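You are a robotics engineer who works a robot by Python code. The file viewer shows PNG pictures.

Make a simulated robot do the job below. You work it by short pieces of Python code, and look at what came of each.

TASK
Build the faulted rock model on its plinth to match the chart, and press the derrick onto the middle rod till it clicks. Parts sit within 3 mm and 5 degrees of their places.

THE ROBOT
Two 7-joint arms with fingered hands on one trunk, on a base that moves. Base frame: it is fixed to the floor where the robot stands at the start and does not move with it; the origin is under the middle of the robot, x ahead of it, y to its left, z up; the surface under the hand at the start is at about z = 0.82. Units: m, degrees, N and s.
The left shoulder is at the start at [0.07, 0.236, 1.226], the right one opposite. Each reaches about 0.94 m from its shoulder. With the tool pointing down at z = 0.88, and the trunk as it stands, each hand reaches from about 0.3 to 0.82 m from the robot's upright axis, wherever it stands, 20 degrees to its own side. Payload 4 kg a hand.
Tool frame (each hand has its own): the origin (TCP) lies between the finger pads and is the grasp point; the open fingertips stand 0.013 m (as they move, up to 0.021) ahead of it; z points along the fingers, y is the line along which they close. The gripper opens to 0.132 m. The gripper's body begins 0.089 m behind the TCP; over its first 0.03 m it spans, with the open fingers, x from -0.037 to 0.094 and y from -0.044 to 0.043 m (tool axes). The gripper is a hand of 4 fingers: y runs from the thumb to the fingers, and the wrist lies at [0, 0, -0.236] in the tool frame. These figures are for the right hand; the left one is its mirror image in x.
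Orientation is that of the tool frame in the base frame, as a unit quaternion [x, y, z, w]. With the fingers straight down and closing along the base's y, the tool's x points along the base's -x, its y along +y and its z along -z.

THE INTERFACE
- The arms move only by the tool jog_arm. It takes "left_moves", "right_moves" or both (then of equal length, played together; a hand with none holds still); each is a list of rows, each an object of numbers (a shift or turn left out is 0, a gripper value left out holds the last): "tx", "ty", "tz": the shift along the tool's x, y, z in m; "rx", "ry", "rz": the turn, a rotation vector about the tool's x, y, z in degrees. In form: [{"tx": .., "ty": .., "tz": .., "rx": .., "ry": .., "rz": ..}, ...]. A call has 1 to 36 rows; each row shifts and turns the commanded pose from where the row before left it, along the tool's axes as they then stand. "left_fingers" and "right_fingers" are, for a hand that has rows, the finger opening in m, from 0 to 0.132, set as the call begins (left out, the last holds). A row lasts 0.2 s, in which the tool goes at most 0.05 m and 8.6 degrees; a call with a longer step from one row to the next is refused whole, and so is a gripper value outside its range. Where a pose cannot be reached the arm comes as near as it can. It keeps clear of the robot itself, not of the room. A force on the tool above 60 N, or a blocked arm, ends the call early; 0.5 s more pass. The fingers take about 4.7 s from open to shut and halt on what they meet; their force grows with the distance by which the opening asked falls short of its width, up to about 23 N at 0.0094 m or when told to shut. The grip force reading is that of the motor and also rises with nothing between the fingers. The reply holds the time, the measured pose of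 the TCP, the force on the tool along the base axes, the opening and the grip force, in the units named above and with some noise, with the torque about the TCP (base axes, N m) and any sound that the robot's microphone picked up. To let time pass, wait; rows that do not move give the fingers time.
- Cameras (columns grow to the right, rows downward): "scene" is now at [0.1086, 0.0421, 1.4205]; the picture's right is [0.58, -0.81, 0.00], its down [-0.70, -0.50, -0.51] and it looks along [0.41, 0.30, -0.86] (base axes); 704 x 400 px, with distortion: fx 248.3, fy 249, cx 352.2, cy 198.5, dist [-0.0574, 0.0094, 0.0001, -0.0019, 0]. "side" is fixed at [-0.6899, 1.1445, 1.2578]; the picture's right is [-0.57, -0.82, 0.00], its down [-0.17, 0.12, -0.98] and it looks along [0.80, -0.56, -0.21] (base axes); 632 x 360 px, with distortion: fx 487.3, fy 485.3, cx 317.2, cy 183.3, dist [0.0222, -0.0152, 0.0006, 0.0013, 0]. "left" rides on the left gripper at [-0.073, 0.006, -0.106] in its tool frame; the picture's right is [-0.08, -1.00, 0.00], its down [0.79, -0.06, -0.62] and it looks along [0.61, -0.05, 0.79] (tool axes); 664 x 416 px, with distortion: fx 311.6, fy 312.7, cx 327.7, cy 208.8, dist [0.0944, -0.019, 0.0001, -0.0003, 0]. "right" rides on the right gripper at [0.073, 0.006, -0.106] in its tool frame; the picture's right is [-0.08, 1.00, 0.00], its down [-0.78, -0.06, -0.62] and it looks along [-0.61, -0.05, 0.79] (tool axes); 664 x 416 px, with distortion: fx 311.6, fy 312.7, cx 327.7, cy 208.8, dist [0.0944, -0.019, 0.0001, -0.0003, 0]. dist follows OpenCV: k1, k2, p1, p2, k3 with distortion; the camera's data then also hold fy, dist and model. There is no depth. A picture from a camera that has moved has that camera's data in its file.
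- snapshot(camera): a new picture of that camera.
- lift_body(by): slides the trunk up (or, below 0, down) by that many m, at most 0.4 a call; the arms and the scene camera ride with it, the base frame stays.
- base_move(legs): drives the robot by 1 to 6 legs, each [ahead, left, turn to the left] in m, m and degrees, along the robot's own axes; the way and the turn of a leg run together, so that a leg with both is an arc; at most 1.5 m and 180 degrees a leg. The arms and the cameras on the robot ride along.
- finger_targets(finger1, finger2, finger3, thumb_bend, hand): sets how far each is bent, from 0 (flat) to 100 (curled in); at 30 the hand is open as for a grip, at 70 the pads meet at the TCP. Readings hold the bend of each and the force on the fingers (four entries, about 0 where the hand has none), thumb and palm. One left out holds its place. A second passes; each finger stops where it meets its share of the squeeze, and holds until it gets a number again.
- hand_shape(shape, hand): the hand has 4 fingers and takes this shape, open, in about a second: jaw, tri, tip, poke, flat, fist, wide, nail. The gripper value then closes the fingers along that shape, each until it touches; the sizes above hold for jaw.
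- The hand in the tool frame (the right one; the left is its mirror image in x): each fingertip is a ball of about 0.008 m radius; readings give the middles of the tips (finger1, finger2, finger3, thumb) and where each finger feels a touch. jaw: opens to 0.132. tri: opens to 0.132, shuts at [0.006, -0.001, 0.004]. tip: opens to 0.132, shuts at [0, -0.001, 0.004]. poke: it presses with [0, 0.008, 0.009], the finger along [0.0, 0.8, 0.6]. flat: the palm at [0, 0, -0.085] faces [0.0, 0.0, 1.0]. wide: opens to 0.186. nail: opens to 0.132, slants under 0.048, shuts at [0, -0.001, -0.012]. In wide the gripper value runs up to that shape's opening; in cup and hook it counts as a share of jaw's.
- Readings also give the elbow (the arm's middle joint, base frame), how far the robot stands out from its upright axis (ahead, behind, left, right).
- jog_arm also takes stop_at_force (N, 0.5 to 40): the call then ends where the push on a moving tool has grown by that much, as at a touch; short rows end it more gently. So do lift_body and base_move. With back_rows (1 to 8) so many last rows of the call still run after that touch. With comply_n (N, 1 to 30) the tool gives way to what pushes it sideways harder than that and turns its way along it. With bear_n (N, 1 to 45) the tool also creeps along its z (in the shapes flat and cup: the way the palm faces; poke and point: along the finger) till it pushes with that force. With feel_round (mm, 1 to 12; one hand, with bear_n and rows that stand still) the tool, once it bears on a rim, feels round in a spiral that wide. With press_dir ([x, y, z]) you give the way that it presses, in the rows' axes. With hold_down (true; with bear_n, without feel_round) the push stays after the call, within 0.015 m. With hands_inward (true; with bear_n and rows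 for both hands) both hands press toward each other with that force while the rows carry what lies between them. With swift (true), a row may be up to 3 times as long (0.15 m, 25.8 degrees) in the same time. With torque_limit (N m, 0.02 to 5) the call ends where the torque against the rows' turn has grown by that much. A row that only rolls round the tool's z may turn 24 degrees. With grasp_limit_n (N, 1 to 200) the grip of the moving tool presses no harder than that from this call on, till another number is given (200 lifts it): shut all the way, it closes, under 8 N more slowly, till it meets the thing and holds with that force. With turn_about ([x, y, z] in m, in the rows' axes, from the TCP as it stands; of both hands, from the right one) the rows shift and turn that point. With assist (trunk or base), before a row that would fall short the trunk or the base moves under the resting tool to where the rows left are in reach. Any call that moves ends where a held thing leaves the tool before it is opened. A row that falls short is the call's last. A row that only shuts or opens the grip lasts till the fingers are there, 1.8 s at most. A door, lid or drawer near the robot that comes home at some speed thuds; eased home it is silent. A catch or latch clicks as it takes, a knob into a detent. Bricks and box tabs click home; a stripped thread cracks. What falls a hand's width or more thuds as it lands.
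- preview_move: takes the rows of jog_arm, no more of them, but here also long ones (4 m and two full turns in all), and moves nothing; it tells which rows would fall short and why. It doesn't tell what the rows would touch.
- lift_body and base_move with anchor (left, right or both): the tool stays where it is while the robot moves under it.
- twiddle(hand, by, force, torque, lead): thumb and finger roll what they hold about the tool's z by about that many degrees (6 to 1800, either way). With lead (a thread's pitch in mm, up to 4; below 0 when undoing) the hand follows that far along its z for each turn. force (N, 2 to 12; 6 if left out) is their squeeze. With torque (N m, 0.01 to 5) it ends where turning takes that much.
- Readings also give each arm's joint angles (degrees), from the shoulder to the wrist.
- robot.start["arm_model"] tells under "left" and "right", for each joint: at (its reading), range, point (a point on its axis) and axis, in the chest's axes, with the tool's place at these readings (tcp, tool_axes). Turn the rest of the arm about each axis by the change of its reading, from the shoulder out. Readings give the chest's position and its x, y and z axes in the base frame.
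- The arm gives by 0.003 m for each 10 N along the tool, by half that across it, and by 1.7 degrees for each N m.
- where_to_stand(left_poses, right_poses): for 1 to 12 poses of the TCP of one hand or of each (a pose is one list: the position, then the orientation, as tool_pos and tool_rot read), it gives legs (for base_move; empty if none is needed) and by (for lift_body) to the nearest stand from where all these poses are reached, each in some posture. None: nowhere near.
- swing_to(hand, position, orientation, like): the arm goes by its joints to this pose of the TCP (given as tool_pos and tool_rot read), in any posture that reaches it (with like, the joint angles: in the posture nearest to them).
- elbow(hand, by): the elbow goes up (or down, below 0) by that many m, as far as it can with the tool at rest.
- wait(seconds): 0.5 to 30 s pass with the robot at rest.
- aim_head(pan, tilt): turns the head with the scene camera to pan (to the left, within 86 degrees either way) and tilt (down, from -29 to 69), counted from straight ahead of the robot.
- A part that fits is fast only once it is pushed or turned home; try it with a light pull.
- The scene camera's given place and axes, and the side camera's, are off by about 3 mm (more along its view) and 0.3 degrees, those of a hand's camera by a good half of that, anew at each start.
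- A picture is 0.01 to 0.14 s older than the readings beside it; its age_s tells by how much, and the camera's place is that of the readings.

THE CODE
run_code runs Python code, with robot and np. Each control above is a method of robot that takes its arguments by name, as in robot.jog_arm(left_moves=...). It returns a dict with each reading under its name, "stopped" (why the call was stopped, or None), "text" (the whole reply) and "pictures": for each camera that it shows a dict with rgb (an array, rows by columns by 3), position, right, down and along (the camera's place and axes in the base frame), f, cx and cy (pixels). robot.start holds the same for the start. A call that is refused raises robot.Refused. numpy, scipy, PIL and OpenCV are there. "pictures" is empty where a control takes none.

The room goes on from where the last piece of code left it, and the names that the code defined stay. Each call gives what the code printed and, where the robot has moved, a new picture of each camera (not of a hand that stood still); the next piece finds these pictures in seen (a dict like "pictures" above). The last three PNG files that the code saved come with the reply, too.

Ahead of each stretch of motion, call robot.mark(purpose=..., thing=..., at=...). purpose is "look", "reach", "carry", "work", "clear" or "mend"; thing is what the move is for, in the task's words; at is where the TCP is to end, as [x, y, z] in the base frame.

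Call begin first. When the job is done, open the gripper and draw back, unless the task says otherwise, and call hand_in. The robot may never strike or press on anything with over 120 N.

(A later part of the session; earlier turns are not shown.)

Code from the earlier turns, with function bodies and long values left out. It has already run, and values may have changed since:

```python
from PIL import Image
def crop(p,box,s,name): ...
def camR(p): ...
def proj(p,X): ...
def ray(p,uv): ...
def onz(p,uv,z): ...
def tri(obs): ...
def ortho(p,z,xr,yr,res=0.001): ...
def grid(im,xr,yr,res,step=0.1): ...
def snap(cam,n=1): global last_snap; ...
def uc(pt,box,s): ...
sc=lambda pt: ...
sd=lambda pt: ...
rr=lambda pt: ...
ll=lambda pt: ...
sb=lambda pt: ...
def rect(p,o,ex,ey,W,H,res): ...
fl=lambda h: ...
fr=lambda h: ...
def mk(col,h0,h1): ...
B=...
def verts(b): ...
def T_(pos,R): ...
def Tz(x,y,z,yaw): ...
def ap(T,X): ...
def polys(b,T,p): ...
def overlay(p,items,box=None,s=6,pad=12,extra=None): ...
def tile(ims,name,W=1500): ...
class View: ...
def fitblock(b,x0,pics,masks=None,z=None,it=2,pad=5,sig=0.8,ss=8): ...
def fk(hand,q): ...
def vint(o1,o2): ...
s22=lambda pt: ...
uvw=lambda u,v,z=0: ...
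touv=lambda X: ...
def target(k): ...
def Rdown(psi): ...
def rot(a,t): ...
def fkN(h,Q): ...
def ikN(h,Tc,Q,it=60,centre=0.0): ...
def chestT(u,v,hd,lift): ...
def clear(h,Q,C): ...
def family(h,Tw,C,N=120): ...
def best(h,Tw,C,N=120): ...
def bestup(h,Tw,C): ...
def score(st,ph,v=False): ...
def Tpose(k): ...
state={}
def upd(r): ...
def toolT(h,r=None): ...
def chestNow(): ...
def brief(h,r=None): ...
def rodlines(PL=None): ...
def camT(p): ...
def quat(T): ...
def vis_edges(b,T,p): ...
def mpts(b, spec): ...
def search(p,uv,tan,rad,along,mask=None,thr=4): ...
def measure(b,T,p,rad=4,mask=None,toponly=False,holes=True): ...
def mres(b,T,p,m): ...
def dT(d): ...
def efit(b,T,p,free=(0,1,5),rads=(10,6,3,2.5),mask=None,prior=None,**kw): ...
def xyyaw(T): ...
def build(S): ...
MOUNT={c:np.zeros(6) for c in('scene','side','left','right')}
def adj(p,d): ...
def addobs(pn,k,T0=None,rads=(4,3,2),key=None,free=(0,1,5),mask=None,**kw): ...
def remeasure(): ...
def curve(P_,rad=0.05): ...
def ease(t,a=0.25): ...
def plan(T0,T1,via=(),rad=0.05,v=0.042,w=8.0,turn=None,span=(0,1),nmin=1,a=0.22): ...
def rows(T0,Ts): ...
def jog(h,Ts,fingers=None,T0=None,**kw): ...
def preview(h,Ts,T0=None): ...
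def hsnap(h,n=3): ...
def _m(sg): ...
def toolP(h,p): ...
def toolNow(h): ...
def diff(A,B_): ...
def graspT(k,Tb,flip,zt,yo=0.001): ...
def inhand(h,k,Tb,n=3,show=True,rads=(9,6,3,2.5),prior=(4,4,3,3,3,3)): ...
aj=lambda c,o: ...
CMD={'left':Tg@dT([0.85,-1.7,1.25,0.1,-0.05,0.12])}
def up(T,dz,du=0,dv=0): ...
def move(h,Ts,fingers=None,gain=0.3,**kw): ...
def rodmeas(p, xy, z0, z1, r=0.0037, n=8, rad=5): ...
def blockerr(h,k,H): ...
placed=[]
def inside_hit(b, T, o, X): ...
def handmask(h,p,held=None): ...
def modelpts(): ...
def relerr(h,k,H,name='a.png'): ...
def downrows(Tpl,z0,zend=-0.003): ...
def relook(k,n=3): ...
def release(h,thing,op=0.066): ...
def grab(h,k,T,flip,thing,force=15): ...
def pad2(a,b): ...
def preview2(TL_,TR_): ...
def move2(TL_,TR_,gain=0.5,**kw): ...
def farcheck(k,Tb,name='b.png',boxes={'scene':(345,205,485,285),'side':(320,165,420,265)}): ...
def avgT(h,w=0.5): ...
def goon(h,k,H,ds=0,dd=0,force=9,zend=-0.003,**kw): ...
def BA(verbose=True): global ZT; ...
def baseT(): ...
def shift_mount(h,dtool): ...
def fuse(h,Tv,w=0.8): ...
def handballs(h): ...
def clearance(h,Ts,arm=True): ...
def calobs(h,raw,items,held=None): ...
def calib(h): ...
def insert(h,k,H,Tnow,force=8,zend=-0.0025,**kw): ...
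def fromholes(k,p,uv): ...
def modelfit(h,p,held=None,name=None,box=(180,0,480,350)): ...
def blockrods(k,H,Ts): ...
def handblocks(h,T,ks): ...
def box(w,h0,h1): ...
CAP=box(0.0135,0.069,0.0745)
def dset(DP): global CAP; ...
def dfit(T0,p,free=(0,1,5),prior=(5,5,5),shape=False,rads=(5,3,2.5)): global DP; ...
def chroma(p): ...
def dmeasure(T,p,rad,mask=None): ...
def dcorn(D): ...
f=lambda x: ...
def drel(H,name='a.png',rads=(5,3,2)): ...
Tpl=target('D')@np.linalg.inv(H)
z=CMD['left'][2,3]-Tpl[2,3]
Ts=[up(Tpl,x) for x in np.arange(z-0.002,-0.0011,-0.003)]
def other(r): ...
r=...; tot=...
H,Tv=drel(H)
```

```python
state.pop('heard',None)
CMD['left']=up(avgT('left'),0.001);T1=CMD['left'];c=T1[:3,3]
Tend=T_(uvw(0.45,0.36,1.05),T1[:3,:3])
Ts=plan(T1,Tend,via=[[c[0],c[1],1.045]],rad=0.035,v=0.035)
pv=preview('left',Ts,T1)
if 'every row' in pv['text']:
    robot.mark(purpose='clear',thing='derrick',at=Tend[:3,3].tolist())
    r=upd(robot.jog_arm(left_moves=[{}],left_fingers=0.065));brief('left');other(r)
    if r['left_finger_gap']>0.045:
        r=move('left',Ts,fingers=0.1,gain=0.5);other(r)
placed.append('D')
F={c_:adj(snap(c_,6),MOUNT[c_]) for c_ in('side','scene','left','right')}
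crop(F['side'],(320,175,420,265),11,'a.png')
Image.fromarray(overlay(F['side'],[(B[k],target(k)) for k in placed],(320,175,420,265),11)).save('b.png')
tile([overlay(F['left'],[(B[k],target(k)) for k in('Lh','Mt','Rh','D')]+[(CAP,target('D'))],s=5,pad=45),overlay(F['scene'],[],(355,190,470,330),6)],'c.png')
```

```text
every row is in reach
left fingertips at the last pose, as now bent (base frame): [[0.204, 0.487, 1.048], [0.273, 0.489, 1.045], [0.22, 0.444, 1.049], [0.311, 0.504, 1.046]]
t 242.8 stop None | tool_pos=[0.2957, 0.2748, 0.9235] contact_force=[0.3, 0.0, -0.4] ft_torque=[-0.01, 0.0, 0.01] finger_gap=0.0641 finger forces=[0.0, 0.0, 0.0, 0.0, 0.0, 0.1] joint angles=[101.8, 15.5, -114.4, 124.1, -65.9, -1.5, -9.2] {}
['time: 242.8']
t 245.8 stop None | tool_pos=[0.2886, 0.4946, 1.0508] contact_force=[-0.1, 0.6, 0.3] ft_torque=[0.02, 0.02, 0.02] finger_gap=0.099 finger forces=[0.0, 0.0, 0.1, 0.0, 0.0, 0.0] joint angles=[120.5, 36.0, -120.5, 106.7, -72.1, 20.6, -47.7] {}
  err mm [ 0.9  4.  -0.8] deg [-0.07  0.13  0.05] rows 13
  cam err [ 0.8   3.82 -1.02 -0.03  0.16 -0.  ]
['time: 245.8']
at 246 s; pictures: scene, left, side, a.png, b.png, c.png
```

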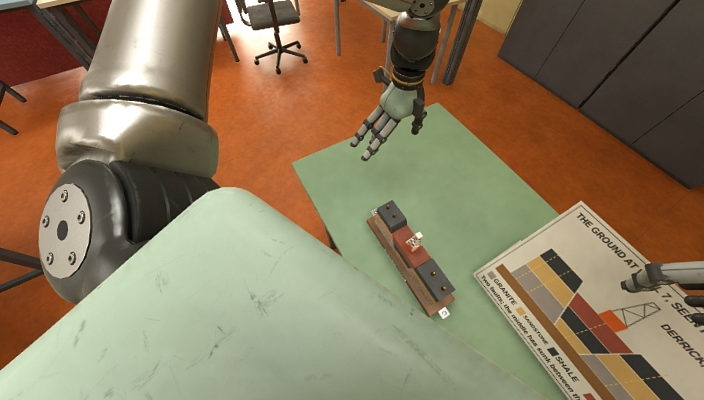

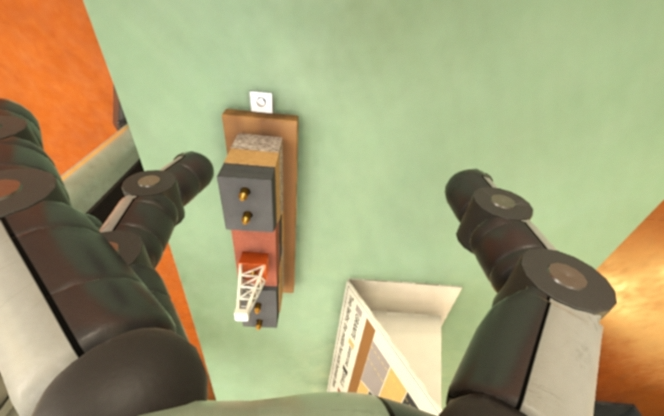

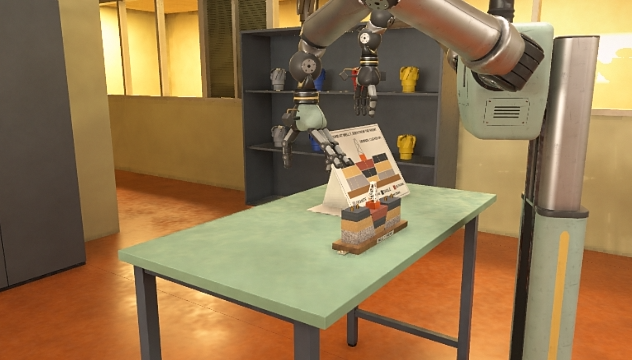

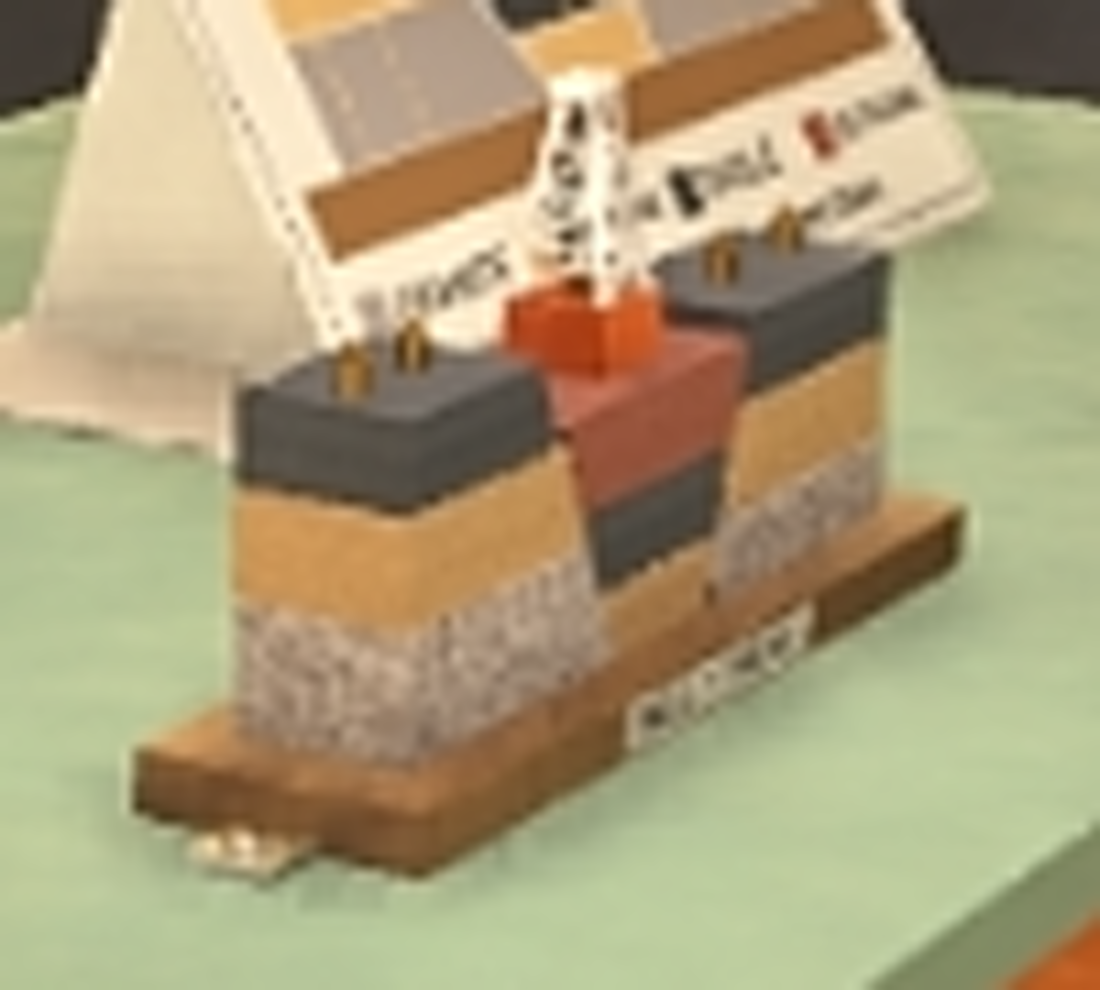

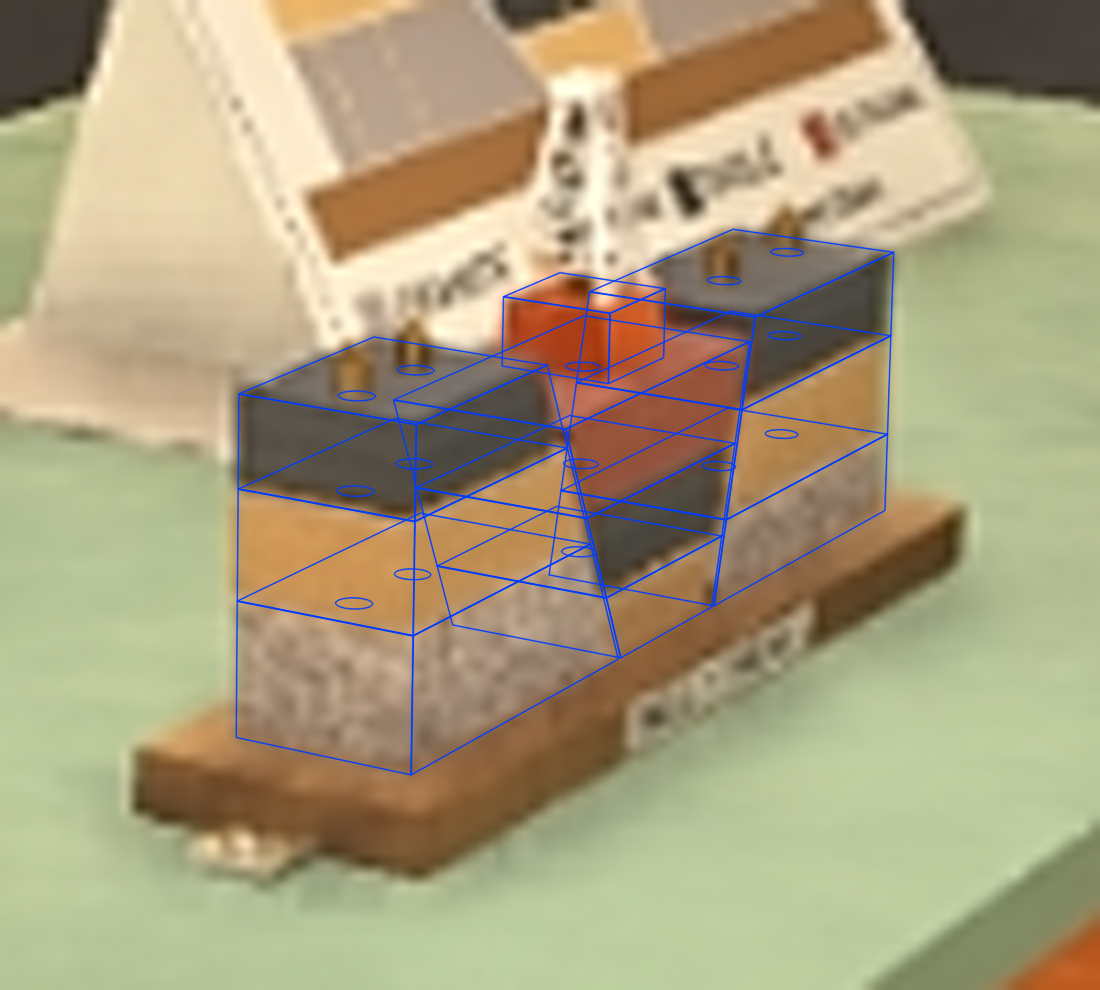

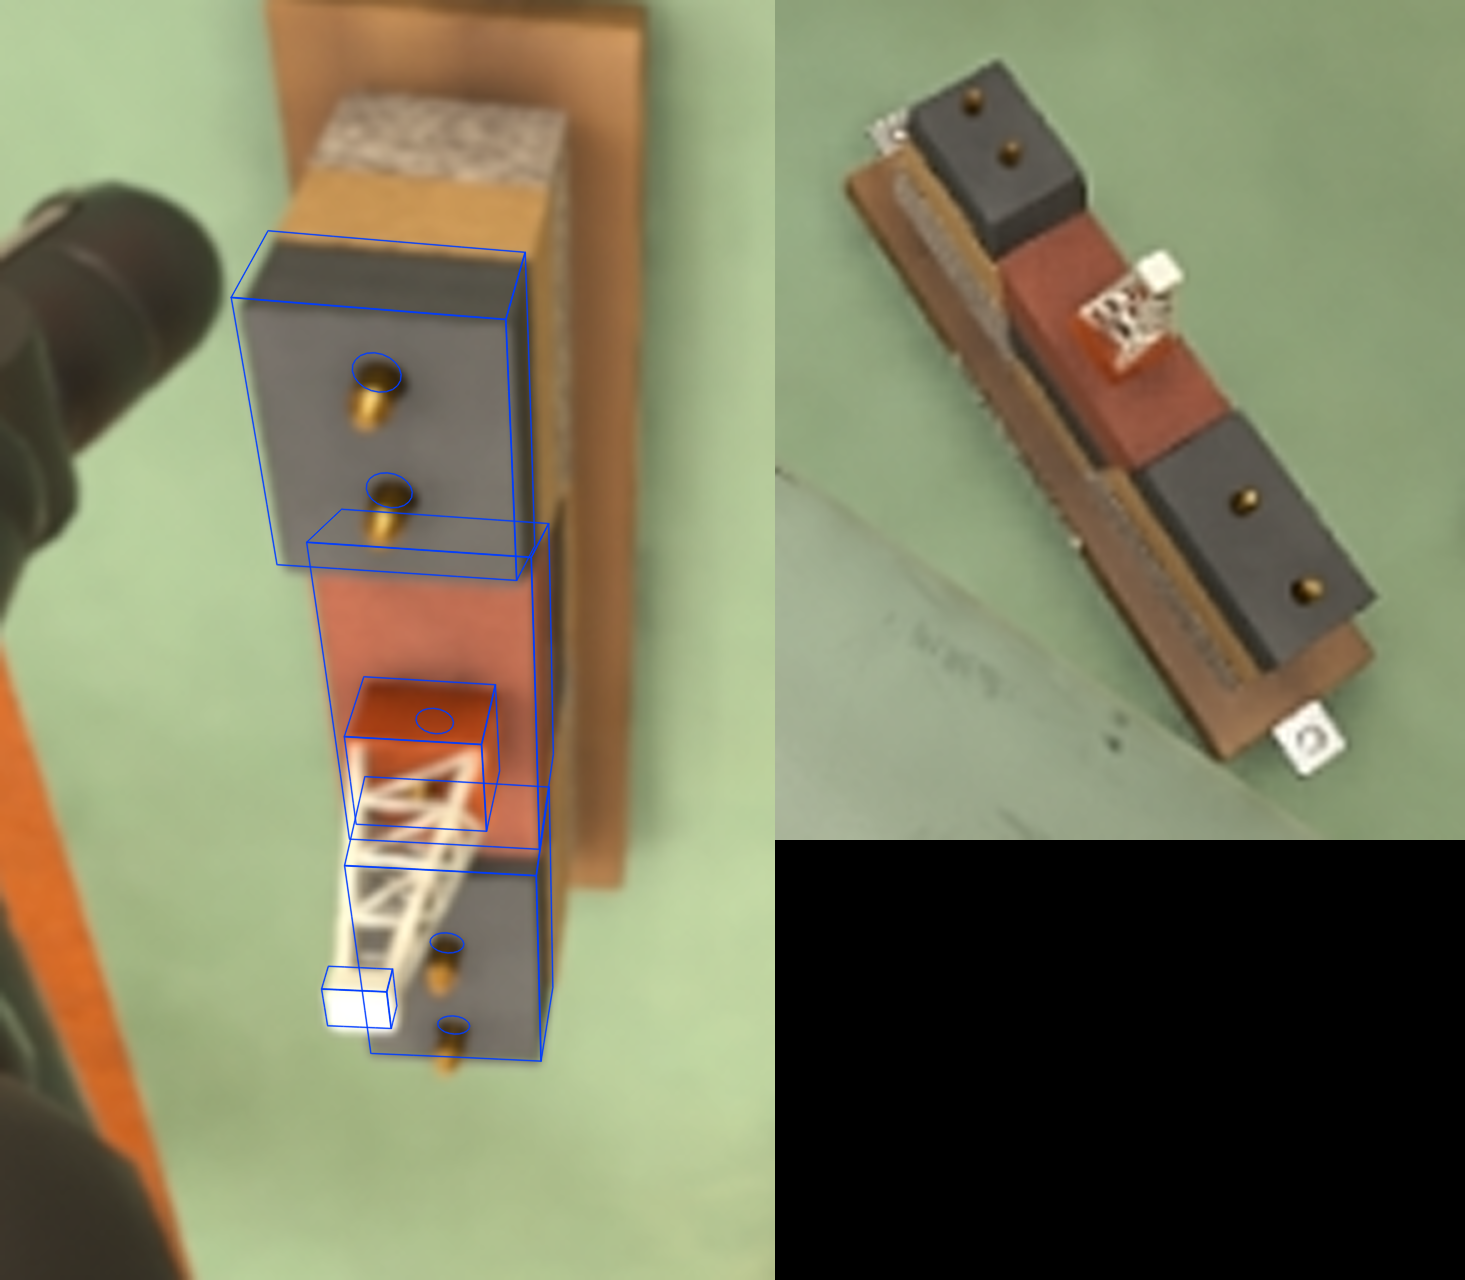

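Request:
hand_in()

```text
Handed in.
```

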